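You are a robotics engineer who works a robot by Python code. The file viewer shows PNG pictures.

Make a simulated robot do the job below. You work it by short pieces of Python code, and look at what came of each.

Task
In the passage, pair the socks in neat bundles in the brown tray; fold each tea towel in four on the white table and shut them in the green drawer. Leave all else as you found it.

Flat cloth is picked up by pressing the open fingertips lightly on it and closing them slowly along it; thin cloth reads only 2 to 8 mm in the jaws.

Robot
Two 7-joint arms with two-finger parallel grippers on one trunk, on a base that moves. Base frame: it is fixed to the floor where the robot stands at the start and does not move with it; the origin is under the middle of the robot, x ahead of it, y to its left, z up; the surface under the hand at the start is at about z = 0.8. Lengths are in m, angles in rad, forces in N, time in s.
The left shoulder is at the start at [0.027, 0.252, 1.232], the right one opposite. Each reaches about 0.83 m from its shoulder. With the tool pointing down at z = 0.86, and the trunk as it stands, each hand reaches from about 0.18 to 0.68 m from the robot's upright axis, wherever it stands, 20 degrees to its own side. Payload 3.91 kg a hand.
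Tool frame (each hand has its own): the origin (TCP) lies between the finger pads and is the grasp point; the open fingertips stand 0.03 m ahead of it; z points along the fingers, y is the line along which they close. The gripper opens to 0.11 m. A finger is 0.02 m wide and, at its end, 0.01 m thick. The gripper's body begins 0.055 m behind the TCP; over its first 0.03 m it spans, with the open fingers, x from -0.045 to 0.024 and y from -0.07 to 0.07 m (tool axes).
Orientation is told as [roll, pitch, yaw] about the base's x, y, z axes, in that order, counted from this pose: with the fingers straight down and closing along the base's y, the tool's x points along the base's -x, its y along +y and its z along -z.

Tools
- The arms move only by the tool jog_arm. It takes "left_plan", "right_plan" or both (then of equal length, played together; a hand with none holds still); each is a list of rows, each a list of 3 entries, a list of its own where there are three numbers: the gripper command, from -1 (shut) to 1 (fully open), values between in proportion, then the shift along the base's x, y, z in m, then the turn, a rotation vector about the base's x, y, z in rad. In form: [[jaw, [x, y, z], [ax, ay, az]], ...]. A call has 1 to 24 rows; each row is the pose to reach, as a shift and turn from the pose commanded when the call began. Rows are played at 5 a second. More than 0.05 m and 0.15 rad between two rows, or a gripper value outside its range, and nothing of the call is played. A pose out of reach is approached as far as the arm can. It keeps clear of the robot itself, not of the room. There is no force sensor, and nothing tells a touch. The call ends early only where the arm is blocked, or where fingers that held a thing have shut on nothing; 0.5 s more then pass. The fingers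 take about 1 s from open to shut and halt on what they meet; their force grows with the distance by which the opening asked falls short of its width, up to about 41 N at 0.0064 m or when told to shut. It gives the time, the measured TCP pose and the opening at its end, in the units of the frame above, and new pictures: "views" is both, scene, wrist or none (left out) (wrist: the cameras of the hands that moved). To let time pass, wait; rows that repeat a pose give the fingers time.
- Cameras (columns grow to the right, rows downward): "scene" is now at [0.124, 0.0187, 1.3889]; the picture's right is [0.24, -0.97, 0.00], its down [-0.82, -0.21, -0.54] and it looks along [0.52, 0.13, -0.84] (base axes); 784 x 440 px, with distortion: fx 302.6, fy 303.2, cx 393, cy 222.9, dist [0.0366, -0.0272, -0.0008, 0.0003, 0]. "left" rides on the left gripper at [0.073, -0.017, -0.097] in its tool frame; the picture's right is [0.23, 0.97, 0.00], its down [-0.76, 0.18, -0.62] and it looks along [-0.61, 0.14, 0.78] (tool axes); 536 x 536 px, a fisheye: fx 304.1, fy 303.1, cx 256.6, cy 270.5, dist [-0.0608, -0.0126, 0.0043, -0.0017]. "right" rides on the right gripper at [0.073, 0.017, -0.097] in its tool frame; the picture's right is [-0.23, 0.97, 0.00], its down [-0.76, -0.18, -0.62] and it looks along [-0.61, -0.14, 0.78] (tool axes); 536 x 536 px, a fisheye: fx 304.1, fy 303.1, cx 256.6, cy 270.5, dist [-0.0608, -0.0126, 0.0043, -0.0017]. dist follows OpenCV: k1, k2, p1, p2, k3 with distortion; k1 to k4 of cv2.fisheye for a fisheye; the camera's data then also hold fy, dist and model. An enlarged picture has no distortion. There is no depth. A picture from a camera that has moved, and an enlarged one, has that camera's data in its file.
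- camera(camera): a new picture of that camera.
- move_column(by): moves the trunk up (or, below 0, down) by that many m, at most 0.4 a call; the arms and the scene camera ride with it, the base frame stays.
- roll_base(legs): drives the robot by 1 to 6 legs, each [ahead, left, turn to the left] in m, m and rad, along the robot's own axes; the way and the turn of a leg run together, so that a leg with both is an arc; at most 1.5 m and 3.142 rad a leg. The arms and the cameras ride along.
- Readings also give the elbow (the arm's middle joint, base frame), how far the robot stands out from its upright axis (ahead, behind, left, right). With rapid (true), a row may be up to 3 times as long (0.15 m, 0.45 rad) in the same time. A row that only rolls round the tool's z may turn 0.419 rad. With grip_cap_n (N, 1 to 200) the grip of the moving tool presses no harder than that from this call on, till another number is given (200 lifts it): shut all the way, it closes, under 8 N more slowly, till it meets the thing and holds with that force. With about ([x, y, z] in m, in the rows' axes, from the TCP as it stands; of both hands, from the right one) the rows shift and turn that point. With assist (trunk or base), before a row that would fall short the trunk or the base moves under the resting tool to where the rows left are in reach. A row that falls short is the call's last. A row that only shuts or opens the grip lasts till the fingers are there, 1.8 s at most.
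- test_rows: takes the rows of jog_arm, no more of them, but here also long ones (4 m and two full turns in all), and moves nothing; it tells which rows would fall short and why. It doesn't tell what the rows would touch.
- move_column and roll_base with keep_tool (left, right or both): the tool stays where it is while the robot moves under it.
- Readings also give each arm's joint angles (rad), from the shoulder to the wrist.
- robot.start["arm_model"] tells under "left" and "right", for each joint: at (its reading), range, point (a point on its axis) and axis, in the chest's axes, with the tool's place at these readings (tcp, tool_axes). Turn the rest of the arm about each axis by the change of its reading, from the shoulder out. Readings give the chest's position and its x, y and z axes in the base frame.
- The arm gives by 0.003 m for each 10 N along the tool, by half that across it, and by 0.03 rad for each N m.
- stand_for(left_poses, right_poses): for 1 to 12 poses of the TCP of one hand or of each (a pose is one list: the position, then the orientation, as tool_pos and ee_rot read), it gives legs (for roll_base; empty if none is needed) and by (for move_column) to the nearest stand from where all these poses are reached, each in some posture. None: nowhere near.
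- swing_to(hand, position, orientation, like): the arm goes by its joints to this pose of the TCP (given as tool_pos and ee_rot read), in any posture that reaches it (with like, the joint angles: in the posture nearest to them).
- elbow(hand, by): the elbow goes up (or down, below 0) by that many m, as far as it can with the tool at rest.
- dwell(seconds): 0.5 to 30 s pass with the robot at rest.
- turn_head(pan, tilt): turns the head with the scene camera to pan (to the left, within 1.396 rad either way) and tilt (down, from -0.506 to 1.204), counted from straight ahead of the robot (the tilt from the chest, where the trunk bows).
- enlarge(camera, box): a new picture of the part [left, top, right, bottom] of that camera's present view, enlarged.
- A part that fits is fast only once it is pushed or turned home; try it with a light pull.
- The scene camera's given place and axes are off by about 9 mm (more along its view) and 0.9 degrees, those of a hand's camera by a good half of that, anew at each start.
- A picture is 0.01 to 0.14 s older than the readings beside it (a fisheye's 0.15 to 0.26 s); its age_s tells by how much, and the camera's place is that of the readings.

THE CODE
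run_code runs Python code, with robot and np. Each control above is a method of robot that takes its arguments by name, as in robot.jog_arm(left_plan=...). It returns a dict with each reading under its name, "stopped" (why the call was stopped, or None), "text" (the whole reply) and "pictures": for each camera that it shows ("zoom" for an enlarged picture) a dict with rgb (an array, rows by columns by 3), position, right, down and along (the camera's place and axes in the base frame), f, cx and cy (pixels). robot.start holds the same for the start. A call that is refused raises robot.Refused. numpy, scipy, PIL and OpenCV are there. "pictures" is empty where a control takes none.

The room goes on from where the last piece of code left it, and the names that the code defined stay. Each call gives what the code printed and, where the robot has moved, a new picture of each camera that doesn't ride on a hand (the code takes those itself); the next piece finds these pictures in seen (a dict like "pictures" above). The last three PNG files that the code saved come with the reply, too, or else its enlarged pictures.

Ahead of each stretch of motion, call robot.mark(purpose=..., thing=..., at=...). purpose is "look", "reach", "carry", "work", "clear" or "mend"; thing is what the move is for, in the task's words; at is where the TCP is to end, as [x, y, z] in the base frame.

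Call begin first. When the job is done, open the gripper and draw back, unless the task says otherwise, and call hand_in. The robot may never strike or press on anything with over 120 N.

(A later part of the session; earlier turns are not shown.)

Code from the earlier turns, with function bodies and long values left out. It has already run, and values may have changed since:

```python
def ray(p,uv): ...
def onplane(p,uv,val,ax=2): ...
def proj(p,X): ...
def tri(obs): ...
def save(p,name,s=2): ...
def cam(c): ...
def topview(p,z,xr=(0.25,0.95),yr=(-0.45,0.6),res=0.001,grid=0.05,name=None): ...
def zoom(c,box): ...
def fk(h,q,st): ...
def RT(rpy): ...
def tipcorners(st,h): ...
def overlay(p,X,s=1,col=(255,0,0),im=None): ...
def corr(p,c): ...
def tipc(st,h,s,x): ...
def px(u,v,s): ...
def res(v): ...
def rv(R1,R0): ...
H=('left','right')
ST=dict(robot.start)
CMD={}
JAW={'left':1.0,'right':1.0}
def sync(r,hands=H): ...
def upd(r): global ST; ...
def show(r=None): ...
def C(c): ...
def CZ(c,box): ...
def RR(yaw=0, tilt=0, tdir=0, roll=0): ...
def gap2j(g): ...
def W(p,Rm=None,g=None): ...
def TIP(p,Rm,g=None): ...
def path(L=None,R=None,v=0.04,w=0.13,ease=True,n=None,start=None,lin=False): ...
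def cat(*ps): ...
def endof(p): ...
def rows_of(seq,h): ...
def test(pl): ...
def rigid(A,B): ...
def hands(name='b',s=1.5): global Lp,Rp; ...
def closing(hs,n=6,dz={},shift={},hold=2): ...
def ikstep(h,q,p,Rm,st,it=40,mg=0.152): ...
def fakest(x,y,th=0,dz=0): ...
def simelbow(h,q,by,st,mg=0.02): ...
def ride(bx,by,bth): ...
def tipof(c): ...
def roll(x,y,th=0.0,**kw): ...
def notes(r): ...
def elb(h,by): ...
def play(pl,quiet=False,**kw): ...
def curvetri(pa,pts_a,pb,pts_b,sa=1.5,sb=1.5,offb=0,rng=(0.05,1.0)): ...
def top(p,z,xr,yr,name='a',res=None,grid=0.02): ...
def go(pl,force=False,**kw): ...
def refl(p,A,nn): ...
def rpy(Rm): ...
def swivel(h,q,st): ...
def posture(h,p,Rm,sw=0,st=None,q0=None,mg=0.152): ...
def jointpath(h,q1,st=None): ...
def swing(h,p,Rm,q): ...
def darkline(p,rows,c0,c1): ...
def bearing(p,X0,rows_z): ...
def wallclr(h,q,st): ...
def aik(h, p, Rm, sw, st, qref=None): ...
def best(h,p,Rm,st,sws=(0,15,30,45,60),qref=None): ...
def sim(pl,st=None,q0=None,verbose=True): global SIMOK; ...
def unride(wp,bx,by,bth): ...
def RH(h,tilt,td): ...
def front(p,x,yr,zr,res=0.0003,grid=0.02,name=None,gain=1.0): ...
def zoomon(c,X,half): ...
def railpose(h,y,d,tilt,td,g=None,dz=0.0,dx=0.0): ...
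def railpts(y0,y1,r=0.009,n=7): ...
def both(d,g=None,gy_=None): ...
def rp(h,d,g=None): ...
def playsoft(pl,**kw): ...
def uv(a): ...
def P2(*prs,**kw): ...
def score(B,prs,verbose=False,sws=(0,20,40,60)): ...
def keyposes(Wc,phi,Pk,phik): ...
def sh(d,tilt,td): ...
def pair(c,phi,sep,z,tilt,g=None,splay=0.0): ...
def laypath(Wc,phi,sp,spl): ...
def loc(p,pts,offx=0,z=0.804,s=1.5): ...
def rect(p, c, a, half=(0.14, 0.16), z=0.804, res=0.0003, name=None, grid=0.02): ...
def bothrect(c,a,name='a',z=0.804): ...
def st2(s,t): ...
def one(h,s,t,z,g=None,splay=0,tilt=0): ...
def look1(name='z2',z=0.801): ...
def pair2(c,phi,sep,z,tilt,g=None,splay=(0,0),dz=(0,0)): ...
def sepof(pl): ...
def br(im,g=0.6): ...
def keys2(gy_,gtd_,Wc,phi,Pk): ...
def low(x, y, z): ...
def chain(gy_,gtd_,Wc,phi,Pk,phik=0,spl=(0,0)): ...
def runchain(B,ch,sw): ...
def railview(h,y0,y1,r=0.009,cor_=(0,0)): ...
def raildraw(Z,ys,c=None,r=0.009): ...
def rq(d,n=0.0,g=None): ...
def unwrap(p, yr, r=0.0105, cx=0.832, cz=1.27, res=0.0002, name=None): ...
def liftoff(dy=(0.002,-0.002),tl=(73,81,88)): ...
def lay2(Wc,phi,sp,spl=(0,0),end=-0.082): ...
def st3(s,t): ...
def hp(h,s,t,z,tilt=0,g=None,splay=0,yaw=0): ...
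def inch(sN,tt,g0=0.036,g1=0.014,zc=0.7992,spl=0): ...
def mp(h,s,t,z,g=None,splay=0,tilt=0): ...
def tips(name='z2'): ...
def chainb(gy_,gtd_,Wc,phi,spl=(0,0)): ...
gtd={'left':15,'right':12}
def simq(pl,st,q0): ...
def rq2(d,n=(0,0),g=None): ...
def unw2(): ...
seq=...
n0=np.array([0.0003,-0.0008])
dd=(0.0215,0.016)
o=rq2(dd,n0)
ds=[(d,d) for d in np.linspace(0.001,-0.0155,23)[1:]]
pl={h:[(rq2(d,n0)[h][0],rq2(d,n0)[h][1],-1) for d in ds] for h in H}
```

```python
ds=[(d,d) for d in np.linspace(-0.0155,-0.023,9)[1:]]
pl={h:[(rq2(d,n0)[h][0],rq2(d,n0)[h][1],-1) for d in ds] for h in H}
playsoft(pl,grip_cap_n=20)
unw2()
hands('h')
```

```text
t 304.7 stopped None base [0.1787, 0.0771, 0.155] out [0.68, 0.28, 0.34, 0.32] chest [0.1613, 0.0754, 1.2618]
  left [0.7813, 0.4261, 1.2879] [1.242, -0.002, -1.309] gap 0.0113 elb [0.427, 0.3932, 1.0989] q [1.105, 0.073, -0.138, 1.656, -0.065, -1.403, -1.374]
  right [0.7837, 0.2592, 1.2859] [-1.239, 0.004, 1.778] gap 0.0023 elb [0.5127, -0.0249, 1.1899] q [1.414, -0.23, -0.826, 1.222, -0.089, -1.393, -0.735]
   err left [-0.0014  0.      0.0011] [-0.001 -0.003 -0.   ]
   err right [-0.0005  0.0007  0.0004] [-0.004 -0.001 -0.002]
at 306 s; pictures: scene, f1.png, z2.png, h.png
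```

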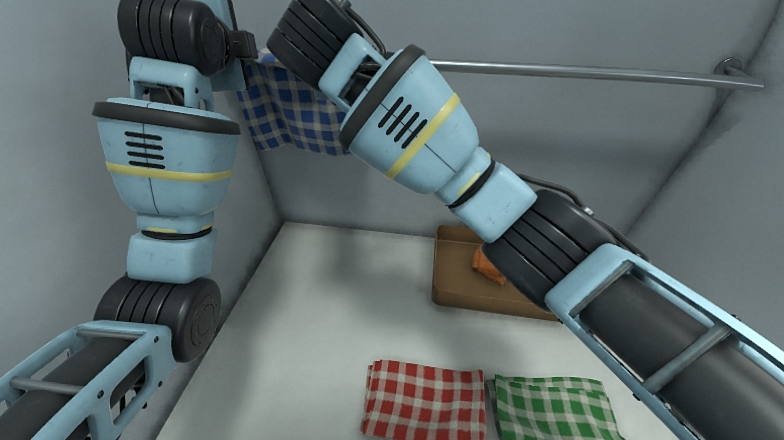

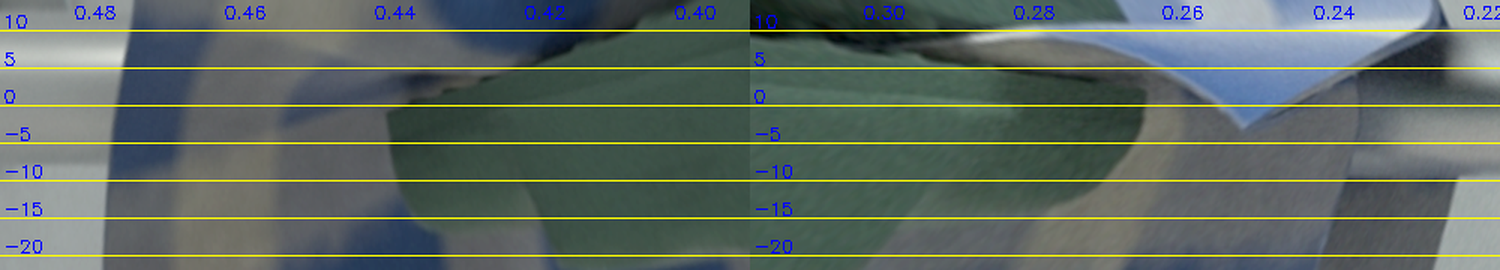

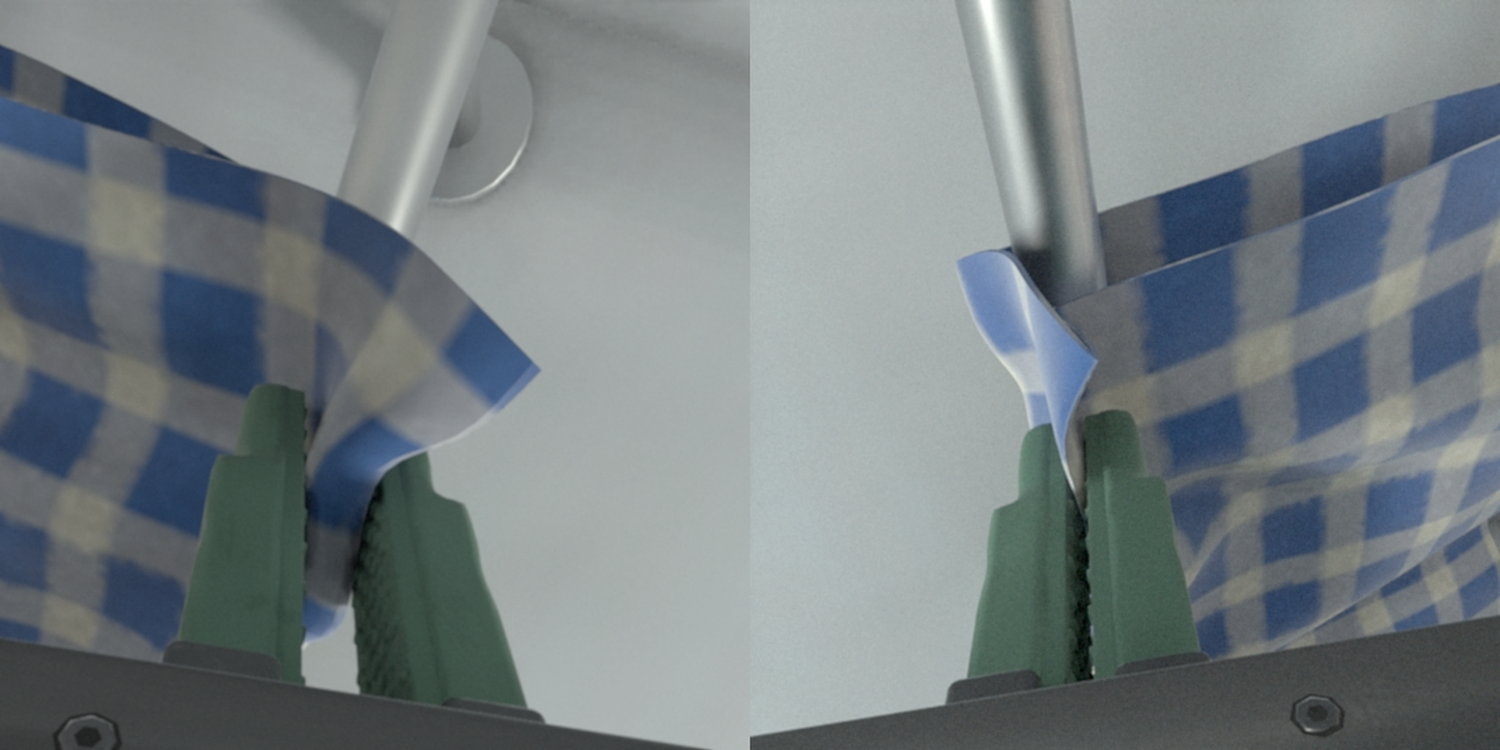

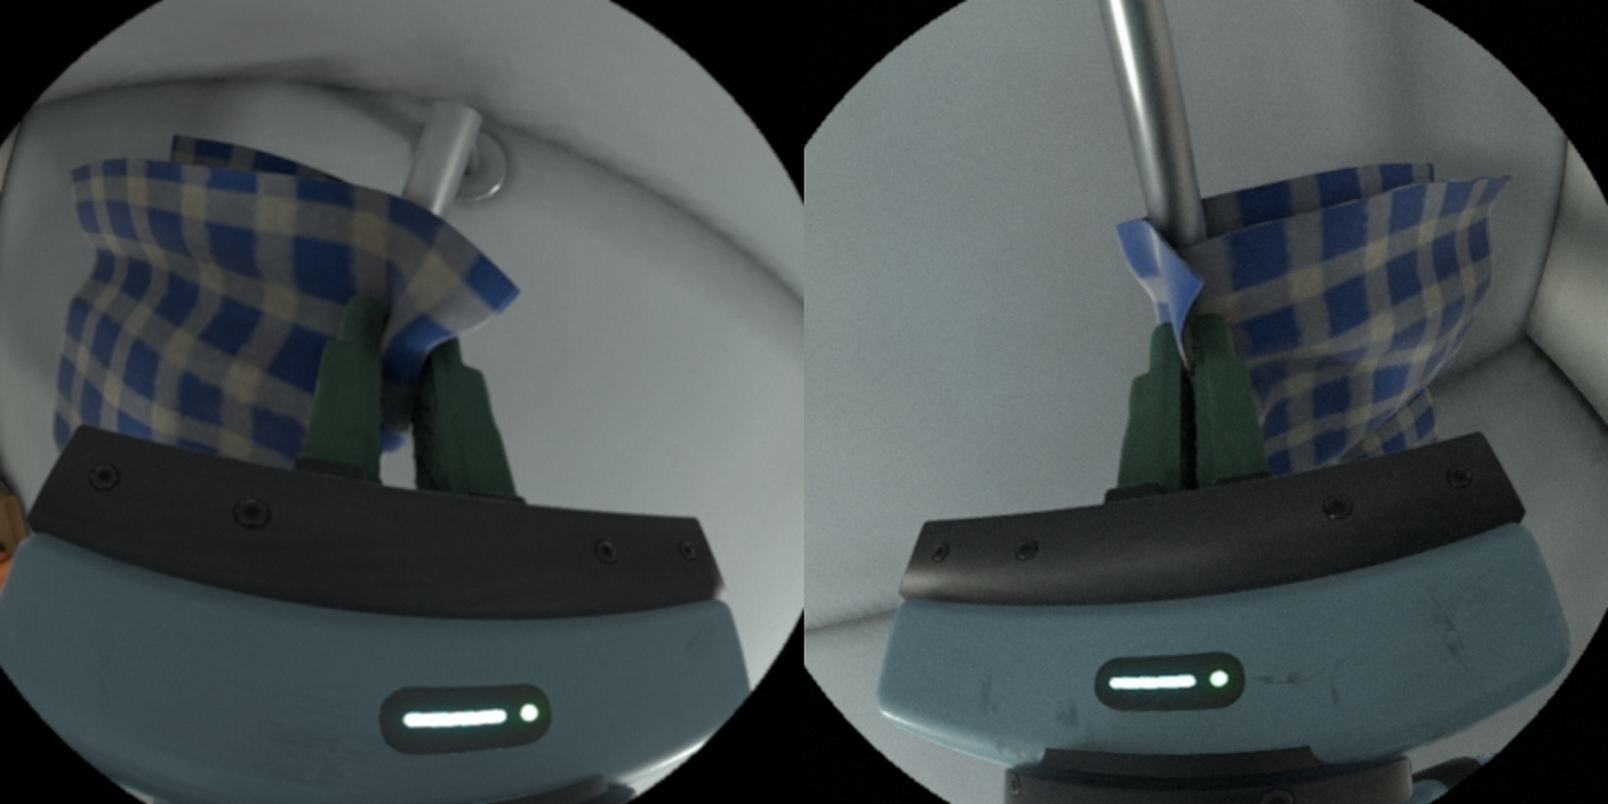

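```python
k0={h:TIP(tipof(CMD[h])+[-0.012,-0.003,0.022],RH(h,73,gtd[h])) for h in H}
go(P2(k0,v=0.01),grip_cap_n=200)
Zl=CZ('left',[150,100,400,330]);Zr=CZ('right',[140,100,400,330])
save(br(np.hstack([Zl['rgb'],Zr['rgb']]),0.7),'z2',1.4)
```

```text
sim left n 4 wall clr 0.032 @ 0 elb y 0.393 0.394 zmin 1.1 maxerr 0.0001 q2min 0.07 q [ 1.12  0.07 -0.14  1.7  -0.07 -1.43 -1.38]
 sim right n 4 wall clr 0.166 @ 0 elb y -0.028 -0.027 zmin 1.19 maxerr 0.0001 q2min -0.23 q [ 1.42 -0.22 -0.82  1.28 -0.1  -1.43 -0.74]
t 307.1 stopped None base [0.1787, 0.0771, 0.155] out [0.67, 0.28, 0.34, 0.32] chest [0.1614, 0.0754, 1.2618]
  left [0.7692, 0.423, 1.3084] [1.272, 0.004, -1.309] gap 0.0025 elb [0.429, 0.3949, 1.104] q [1.121, 0.079, -0.143, 1.705, -0.066, -1.436, -1.375]
  right [0.7718, 0.2559, 1.3069] [-1.269, -0.002, 1.779] gap 0.0023 elb [0.5149, -0.0271, 1.194] q [1.424, -0.223, -0.822, 1.281, -0.096, -1.431, -0.738]
   err left [-0.0012  0.      0.0006] [0.003 0.003 0.   ]
   err right [-0.0001  0.0004  0.0004] [ 0.001  0.005 -0.001]
at 307 s; pictures: scene, z2.png
```

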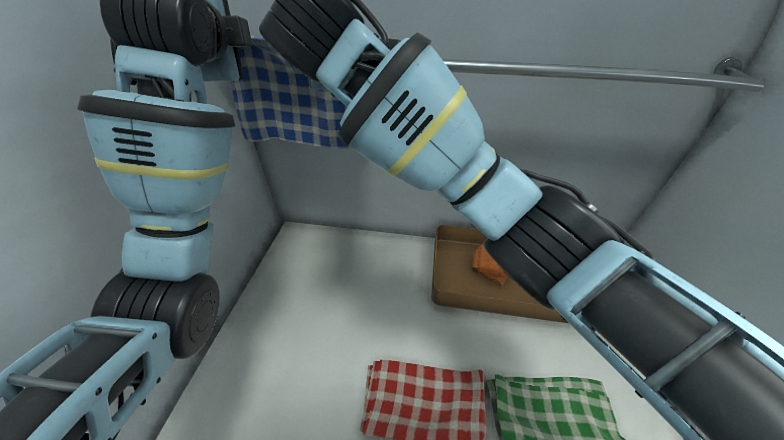

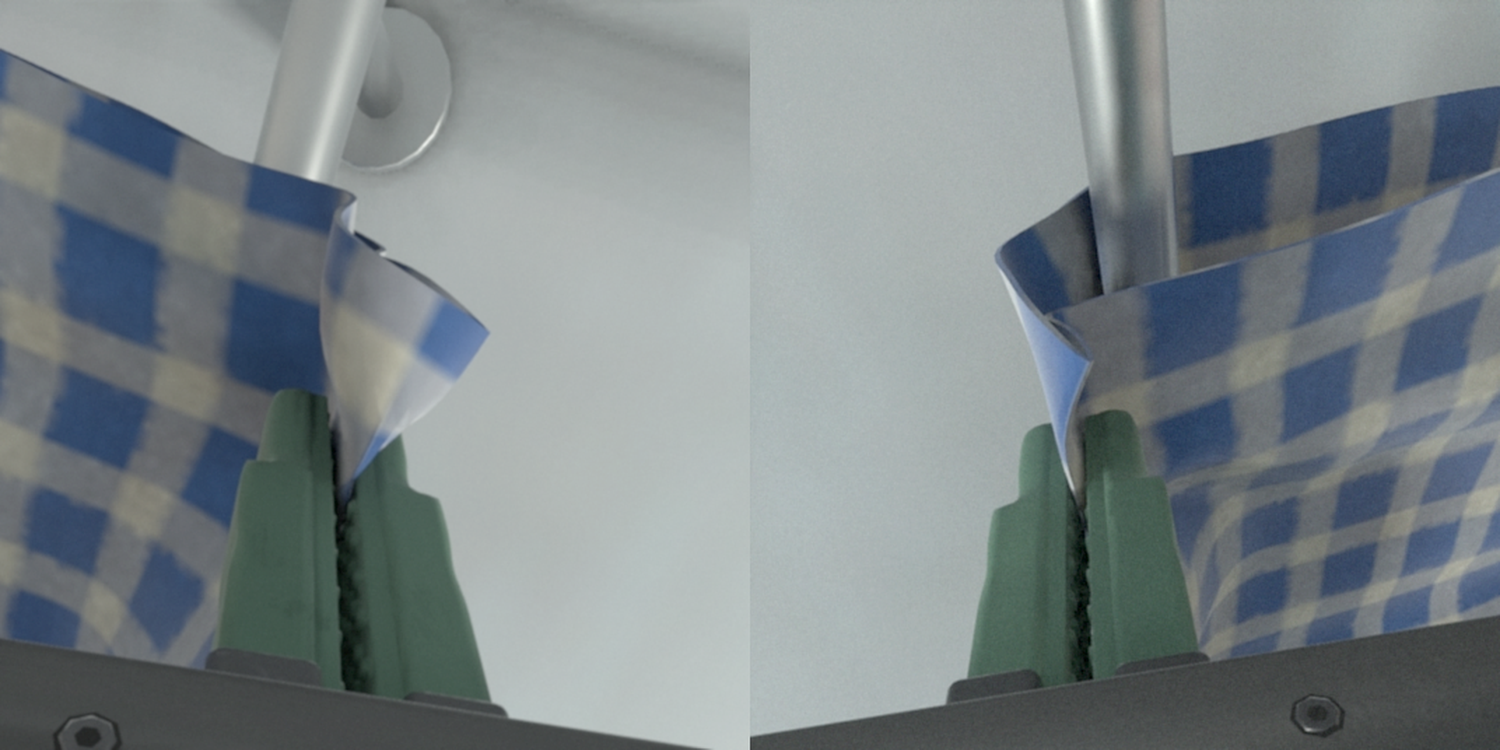

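```python
Wc=np.array([0.642,0.29]);phi=42;sp=0.172;spl=(-3,10)
ks=[]
for (dx,dz),t_,dy in zip([(-0.04,0.095),(-0.095,0.148)],(81,88),(-0.010,-0.02)):
    ks.append({h:TIP(tipof(CMD[h])+[dx,dy+(0.001 if h=='left' else -0.001),dz],RH(h,t_,gtd[h])) for h in H})
pA=P2(*ks,v=0.022)
a,b=lay2(Wc,phi,sp,spl)
m1=pair((0.69,0.328),12,sp,1.37,83,splay=(-10,11));m2=pair((0.705,0.345),32,sp,1.19,75,splay=(-5,10))
pB=P2(m1,m2,*a,v=0.04,start=endof(pA));pC=P2(*b,v=0.022,start=endof(pB))
q0={h:np.array(ST[h+'_joint angles']) for h in H}
for p_ in (pA,pB,pC):
    q0,info=simq(p_,ST,q0);print('L',*info['left'],' R',*info['right'])
print(sepof(cat(pA,pB,pC)))
robot.mark(purpose='carry',thing='blue tea towel',at=[float(x) for x in b[-1]['right'][0]])
go(pA)
hands('h')
```

```text
L clr 0.035 elb 0.064 err 0.0001 q4 1.71-1.98 q6 -1.61 body 0.34 sw 11  R clr 0.166 elb 0.296 err 0.0002 q4 1.30-1.58 q6 -1.64 body 0.06 sw 50
L clr 0.060 elb 0.064 err 0.0000 q4 1.90-2.21 q6 -1.73 body 0.23 sw 14  R clr 0.166 elb 0.197 err 0.0001 q4 1.14-1.79 q6 -1.62 body 0.09 sw 49
L clr 0.091 elb 0.091 err 0.0001 q4 1.89-1.92 q6 -1.49 body 0.10 sw -6  R clr 0.087 elb 0.087 err 0.0001 q4 1.14-1.60 q6 -0.77 body 0.28 sw 51
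[0.1693 0.1699 0.1703 0.1707 0.171  0.1712 0.1712 0.1711 0.171  0.171
 0.1717 0.1722 0.1719 0.1715 0.1715 0.1719 0.1726 0.1731 0.1731 0.1725
 0.172  0.172  0.172  0.172  0.172  0.172  0.172  0.172  0.172  0.172
 0.172  0.172  0.172  0.172  0.172  0.172 ]
 sim left n 9 wall clr 0.035 @ 0 elb y 0.395 0.399 zmin 1.109 maxerr 0.0001 q2min 0.08 q [ 1.28  0.08 -0.15  1.98 -0.08 -1.61 -1.4 ]
 sim right n 9 wall clr 0.166 @ 0 elb y -0.028 -0.028 zmin 1.198 maxerr 0.0002 q2min -0.22 q [ 1.58 -0.22 -0.82  1.58 -0.18 -1.64 -0.78]
t 309.4 stopped None base [0.1787, 0.0771, 0.155] out [0.57, 0.28, 0.33, 0.32] chest [0.1618, 0.0755, 1.2615]
  left [0.673, 0.4036, 1.4481] [1.534, -0.004, -1.315] gap 0.0025 elb [0.4509, 0.3959, 1.1519] q [1.279, 0.07, -0.136, 1.988, -0.086, -1.616, -1.415]
  right [0.6753, 0.2343, 1.4472] [-1.534, 0.004, 1.784] gap 0.0023 elb [0.5219, -0.0271, 1.241] q [1.574, -0.223, -0.81, 1.581, -0.178, -1.642, -0.785]
   err left [-0.0011 -0.     -0.    ] [-0.004  0.001 -0.006]
   err right [-0.0003  0.0001  0.0004] [-0.004  0.001  0.004]
at 309 s; pictures: scene, h.png
```

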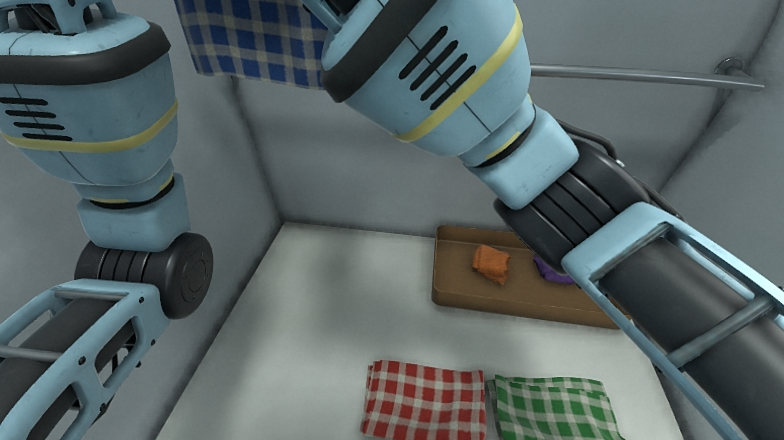

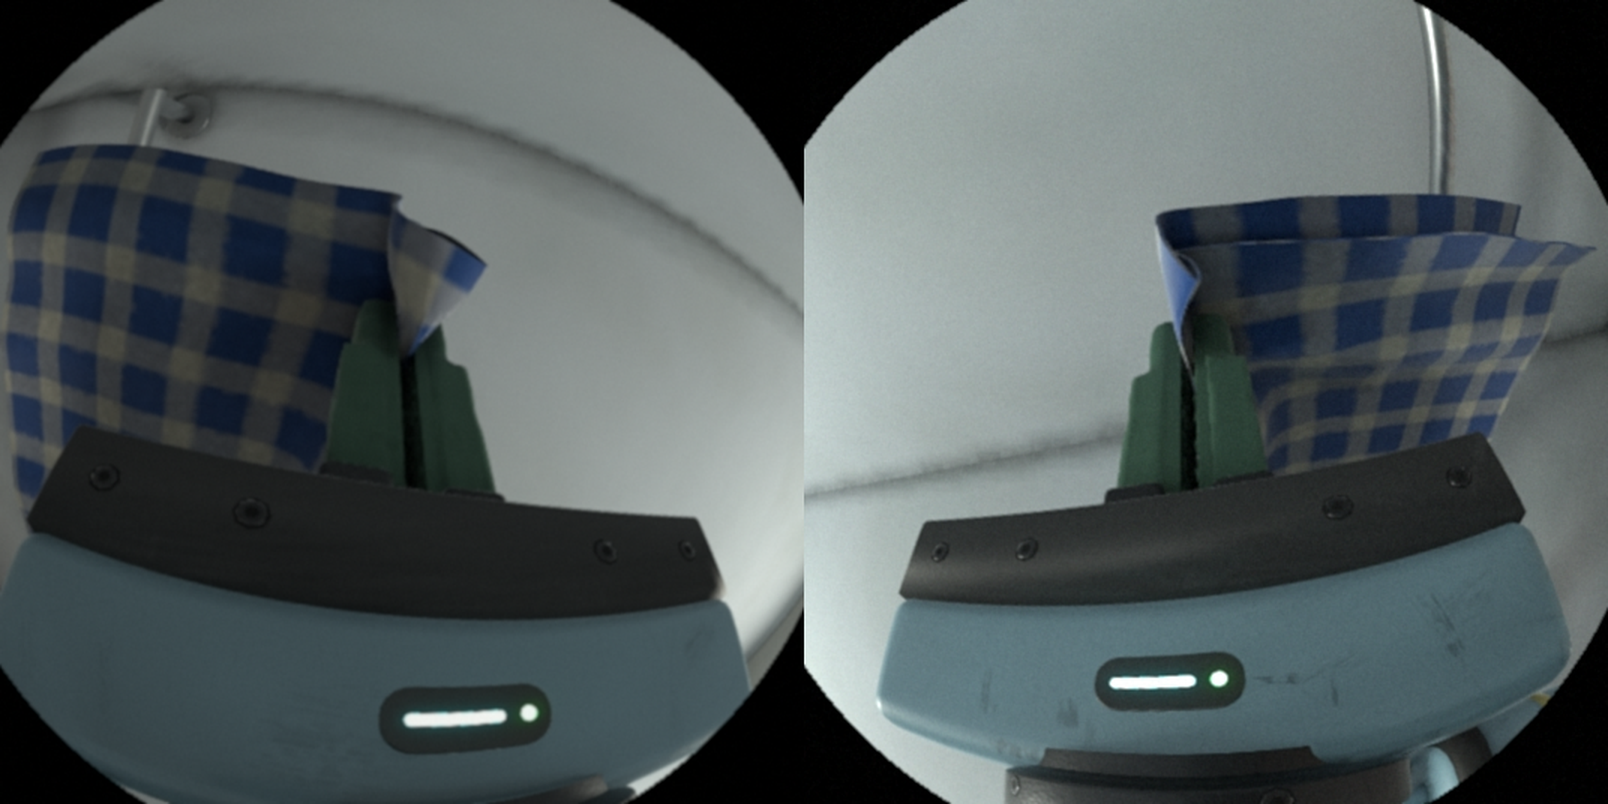

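```python
pB=P2(m1,m2,*a,v=0.04)
go(pB)
pC=P2(*b,v=0.022)
go(pC)
hands('h')
Zs=CZ('scene',[200,250,420,420]);rect(Zs,Wc,phi,z=0.802,name='br')
```

```text
sim left n 12 wall clr 0.06 @ 0 elb y 0.37 0.396 zmin 0.957 maxerr 0.0 q2min 0.07 q [ 0.48  0.09 -0.37  1.9  -0.73 -1.45 -0.77]
 sim right n 12 wall clr 0.166 @ 0 elb y -0.126 -0.035 zmin 1.079 maxerr 0.0001 q2min -0.2 q [ 1.11  0.02 -1.04  1.14  0.58 -0.54 -1.24]
t 314.7 stopped None base [0.1787, 0.0771, 0.155] out [0.65, 0.28, 0.33, 0.32] chest [0.1616, 0.0754, 1.2616]
  left [0.6594, 0.4185, 1.0414] [1.195, 0.018, -0.792] gap 0.0025 elb [0.278, 0.3691, 0.957] q [0.478, 0.093, -0.37, 1.904, -0.735, -1.44, -0.766]
  right [0.7742, 0.2915, 1.0415] [-1.201, -0.07, 2.471] gap 0.0023 elb [0.501, -0.1089, 1.088] q [1.115, 0.03, -1.061, 1.15, 0.572, -0.524, -1.213]
   err left [-0.0006 -0.0013  0.0002] [ 0.004 -0.007 -0.003]
   err right [-0.0036  0.002   0.0004] [ 0.01  -0.002  0.005]
 sim left n 15 wall clr 0.096 @ 0 elb y 0.297 0.367 zmin 0.926 maxerr 0.0001 q2min -0.04 q [ 0.   -0.04 -0.55  1.9  -0.81 -1.47 -0.5 ]
 sim right n 15 wall clr 0.086 @ 14 elb y -0.238 -0.111 zmin 1.0 maxerr 0.0001 q2min 0.03 q [ 0.71  0.38 -1.16  1.61  0.46 -0.76 -1.08]
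t 318.2 stopped None base [0.1787, 0.0771, 0.155] out [0.48, 0.28, 0.33, 0.42] chest [0.1618, 0.0754, 1.2615]
  left [0.5079, 0.2826, 0.836] [0.794, 0.033, -0.803] gap 0.0023 elb [0.1491, 0.3381, 0.9249] q [0.08, 0.082, -0.67, 1.897, -0.728, -1.569, -0.389]
  right [0.6224, 0.1556, 0.835] [-0.796, -0.131, 2.433] gap 0.0023 elb [0.4181, -0.2373, 0.9979] q [0.703, 0.377, -1.148, 1.613, 0.459, -0.764, -1.087]
   err left [-0.0009 -0.0011  0.0008] [ 0.003 -0.008 -0.003]
   err right [-0.0042  0.0022  0.0001] [0.007 0.004 0.005]
at 318 s; pictures: scene, h.png, br.png
```

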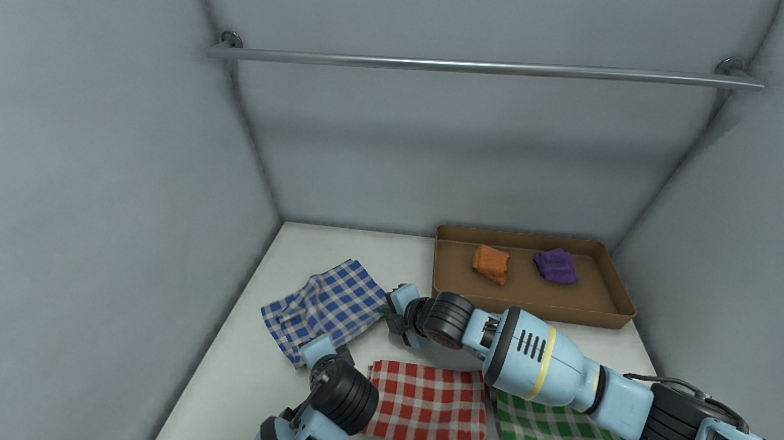

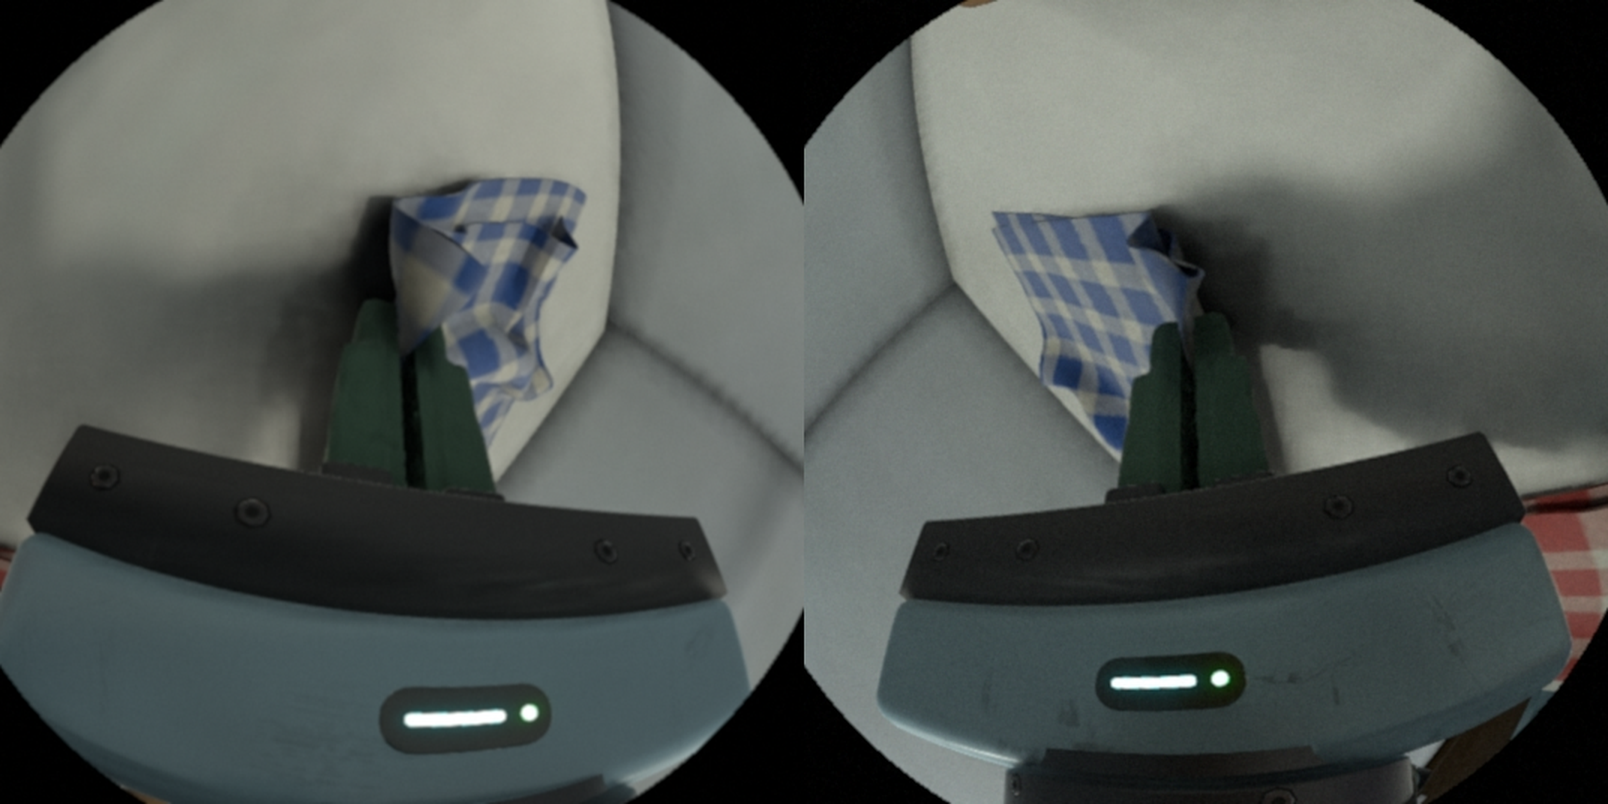

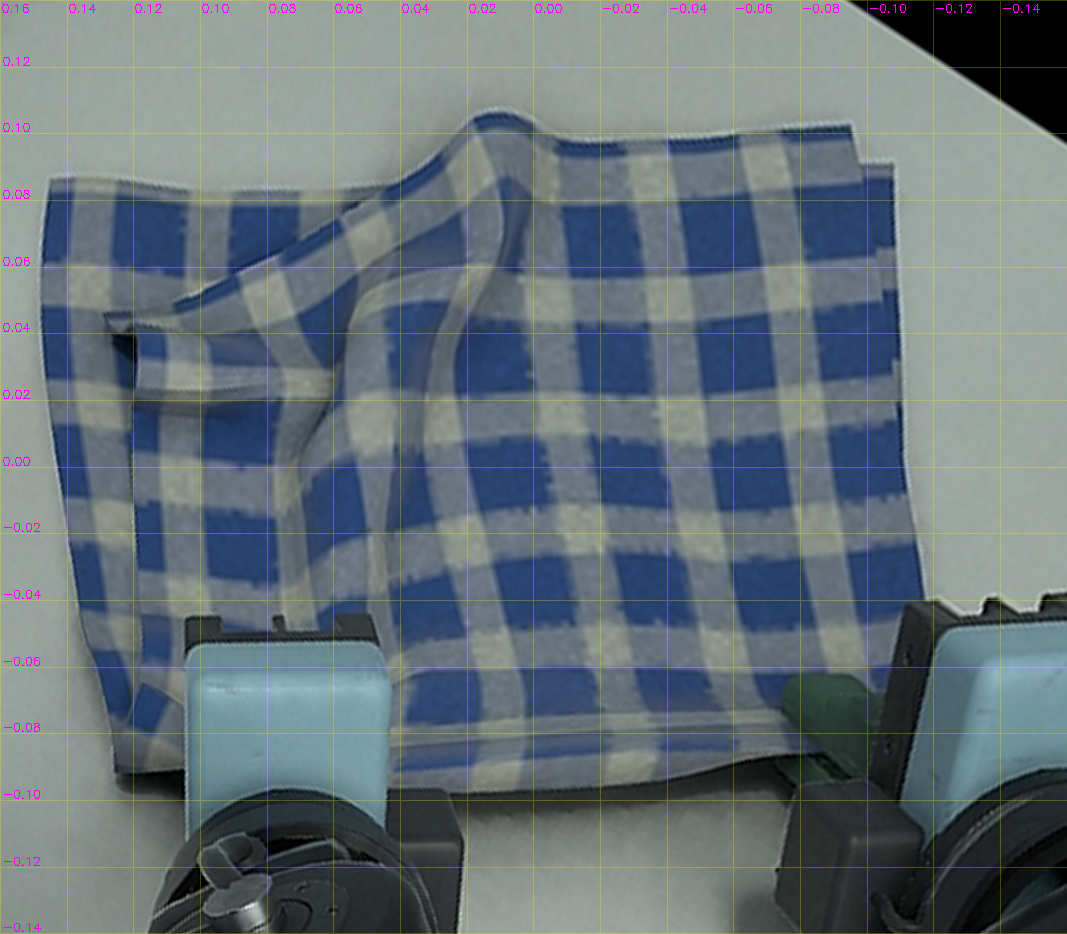

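```python
Zl=CZ('left',[220,100,410,310]);Zr=CZ('right',[110,110,300,320])
save(br(np.hstack([Zl['rgb'],Zr['rgb']]),0.6),'z2',1.5)
Zs=CZ('scene',[255,250,400,375]);save(br(Zs['rgb'],0.7),'zs',1.9)
```

```text
at 318 s; pictures: z2.png, zs.png
```

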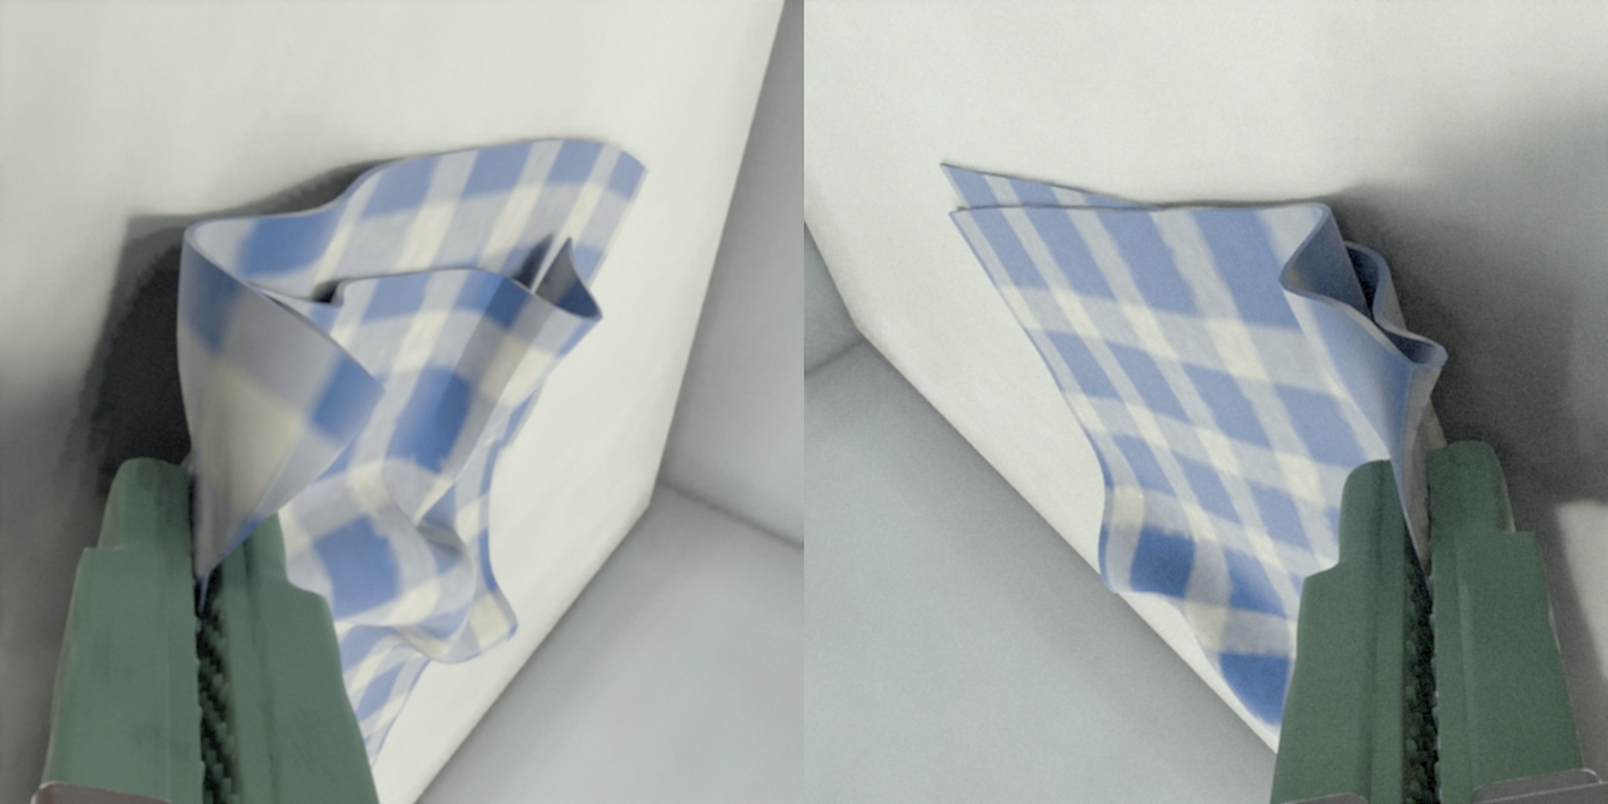

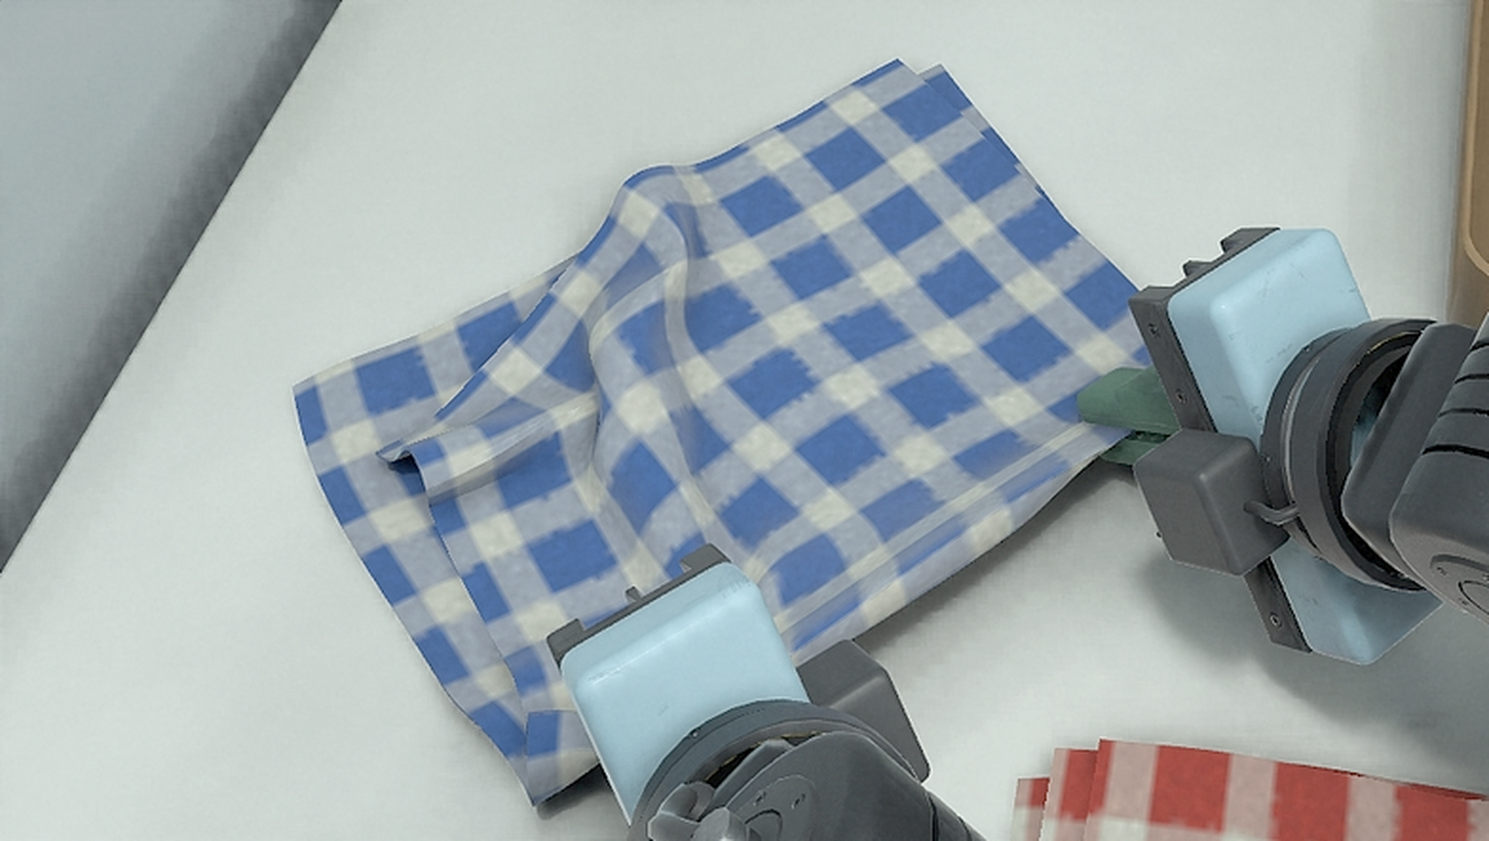

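```python
L1=hp('left',-0.084,0.086,0.820,45,0.026,-3)
L2=hp('left',-0.118,0.098,0.846,43,0.03,-2,yaw=-6)
L3=hp('left',-0.085,0.115,0.885,28,0.035,yaw=-14)
L4=hp('left',-0.02,0.115,0.885,10,0.035,yaw=-25)
p1=path(L=[L1],n=3,ease=False);p2=path(L=[L2,L3,L4],v=0.028,start=endof(p1))
pl=cat(p1,p2)
print(simq(pl,ST,{'left':ST['left_joint angles']})[1])
robot.mark(purpose='mend',thing='blue tea towel',at=[float(x) for x in L4[0]])
go(pl)
hands('h')
Zs=CZ('scene',[200,250,420,420]);rect(Zs,Wc,phi,z=0.802,name='br')
```

```text
{'left': ('clr -0.044', 'elb -0.044', 'err 0.0001', 'q4 1.90-2.26', 'q6 -1.99', 'body 0.19', 'sw', 43)}
 sim left n 11 wall clr -0.044 @ 10 elb y 0.336 0.507 zmin 0.925 maxerr 0.0001 q2min 0.07 q [ 0.58  0.54 -0.61  1.97  0.61 -1.85 -0.69]
Traceback (most recent call last):
  File "code163", line 9, in <module>
    go(pl)
    ~~^^^^
  File "code36", line 21, in go
    if not ok and not force: raise RuntimeError('not played')
                             ^^^^^^^^^^^^^^^^^^^^^^^^^^^^^^^^
RuntimeError: not played
at 318 s; pictures: scene
```

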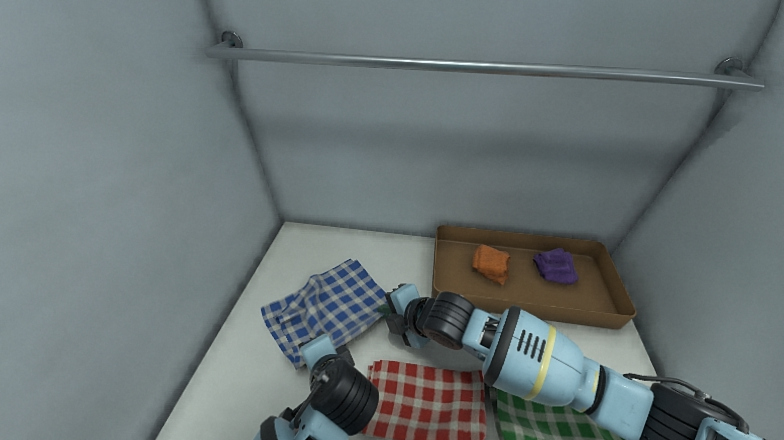

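```python
L2=hp('left',-0.118,0.095,0.846,45,0.03,-2,yaw=-6)
L3=hp('left',-0.095,0.105,0.876,40,0.035,yaw=-16)
L4=hp('left',-0.03,0.11,0.878,30,0.035,yaw=-28)
p2=path(L=[L2,L3,L4],v=0.028,start=endof(p1))
pl=cat(p1,p2)
print(simq(pl,ST,{'left':ST['left_joint angles']})[1])
go(pl)
hands('h')
Zs=CZ('scene',[200,250,420,420]);rect(Zs,Wc,phi,z=0.802,name='br')
```

```text
{'left': ('clr 0.026', 'elb 0.026', 'err 0.0002', 'q4 1.90-2.27', 'q6 -1.65', 'body 0.20', 'sw', 24)}
 sim left n 10 wall clr 0.026 @ 9 elb y 0.336 0.437 zmin 0.925 maxerr 0.0002 q2min 0.08 q [ 0.21  0.35 -0.41  2.17  0.08 -1.65 -0.97]
t 320.9 stopped None base [0.1787, 0.0771, 0.155] out [0.48, 0.28, 0.44, 0.42] chest [0.1614, 0.0753, 1.2617]
  left [0.5307, 0.3482, 0.9043] [0.527, 0.002, -1.33] gap 0.0358 elb [0.183, 0.456, 0.9543] q [0.236, 0.41, -0.459, 2.171, 0.112, -1.639, -0.906]
  right [0.6254, 0.1532, 0.8352] [-0.794, -0.122, 2.426] gap 0.0023 elb [0.418, -0.238, 0.999] q [0.705, 0.377, -1.145, 1.609, 0.452, -0.768, -1.084]
   err left [-0.0008  0.0002  0.0003] [ 0.003 -0.003 -0.004]
at 321 s; pictures: scene, h.png, br.png
```

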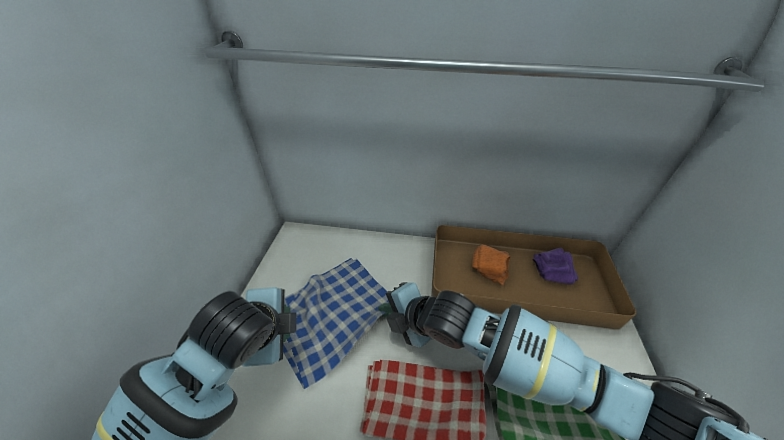

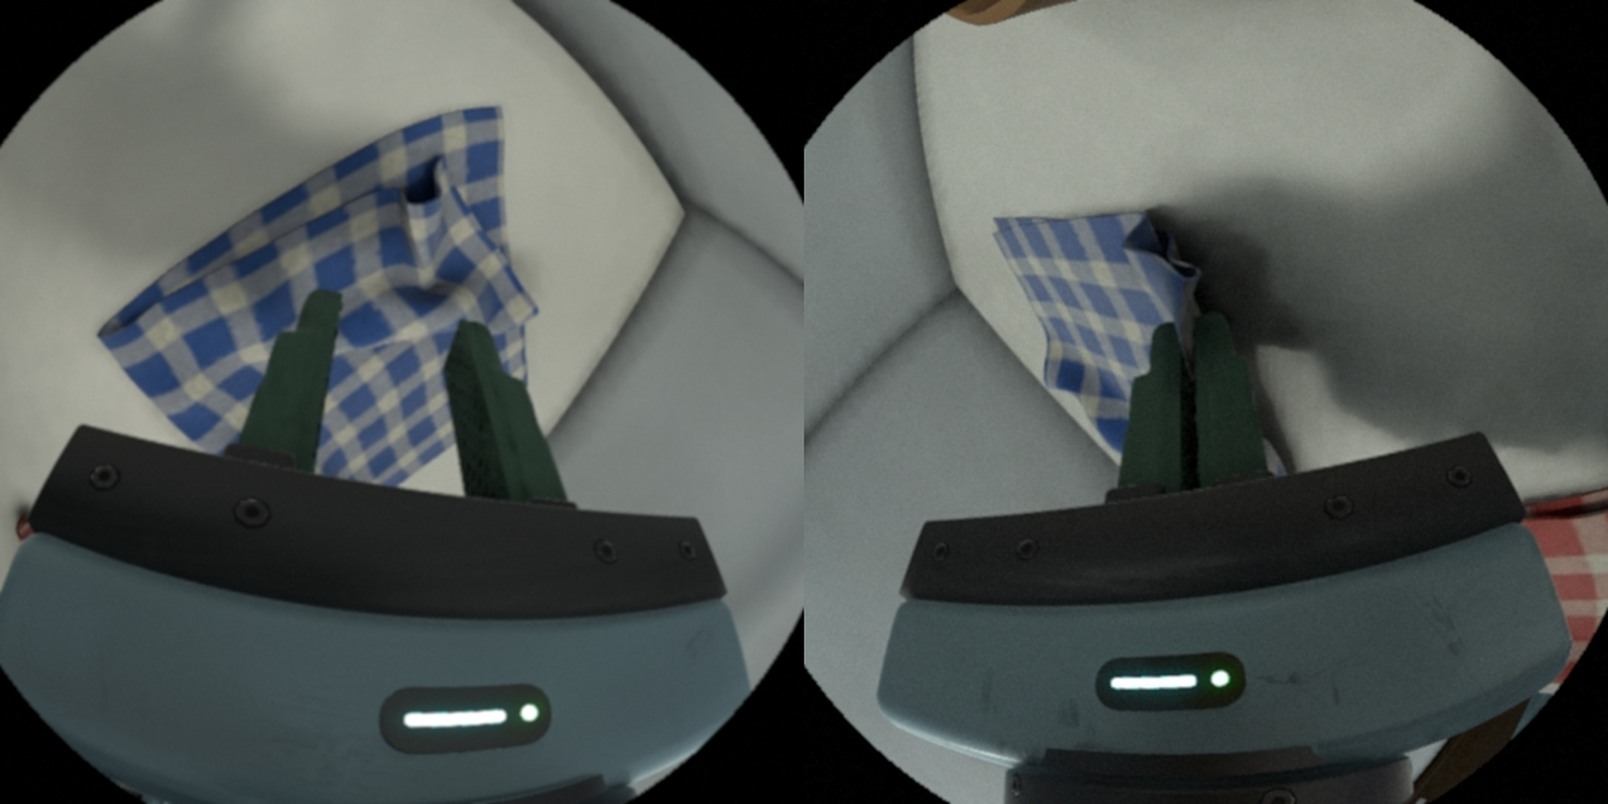

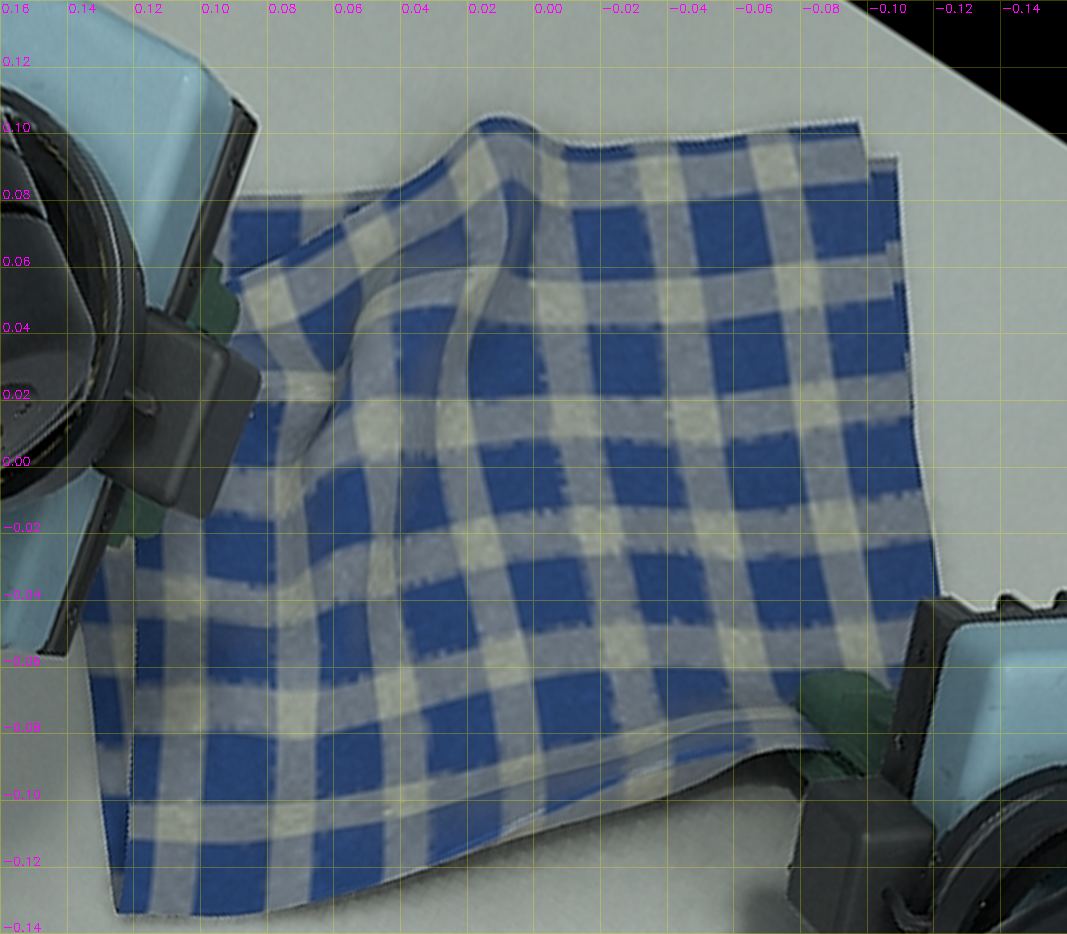

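```python
elb('left',-0.035)
print(swivel('left',np.array(ST['left_joint angles']),ST))
Zl=CZ('left',[225,60,375,230]);save(br(Zl['rgb'],0.6),'z2',1.8)
Zl2=CZ('left',[50,50,390,340]);rect(Zl2,Wc,phi,z=0.802,name='br')
Zs=CZ('scene',[255,250,400,395]);save(br(Zs['rgb'],0.7),'zs',1.6)
```

```text
elbow left [0.168, 0.3821, 0.9311] [0.143, 0.175, -0.276, 2.169, -0.026, -1.651, -1.176] out [0.48, 0.28, 0.36, 0.42]
11.845537987767385
at 322 s; pictures: scene, z2.png, br.png, zs.png
```

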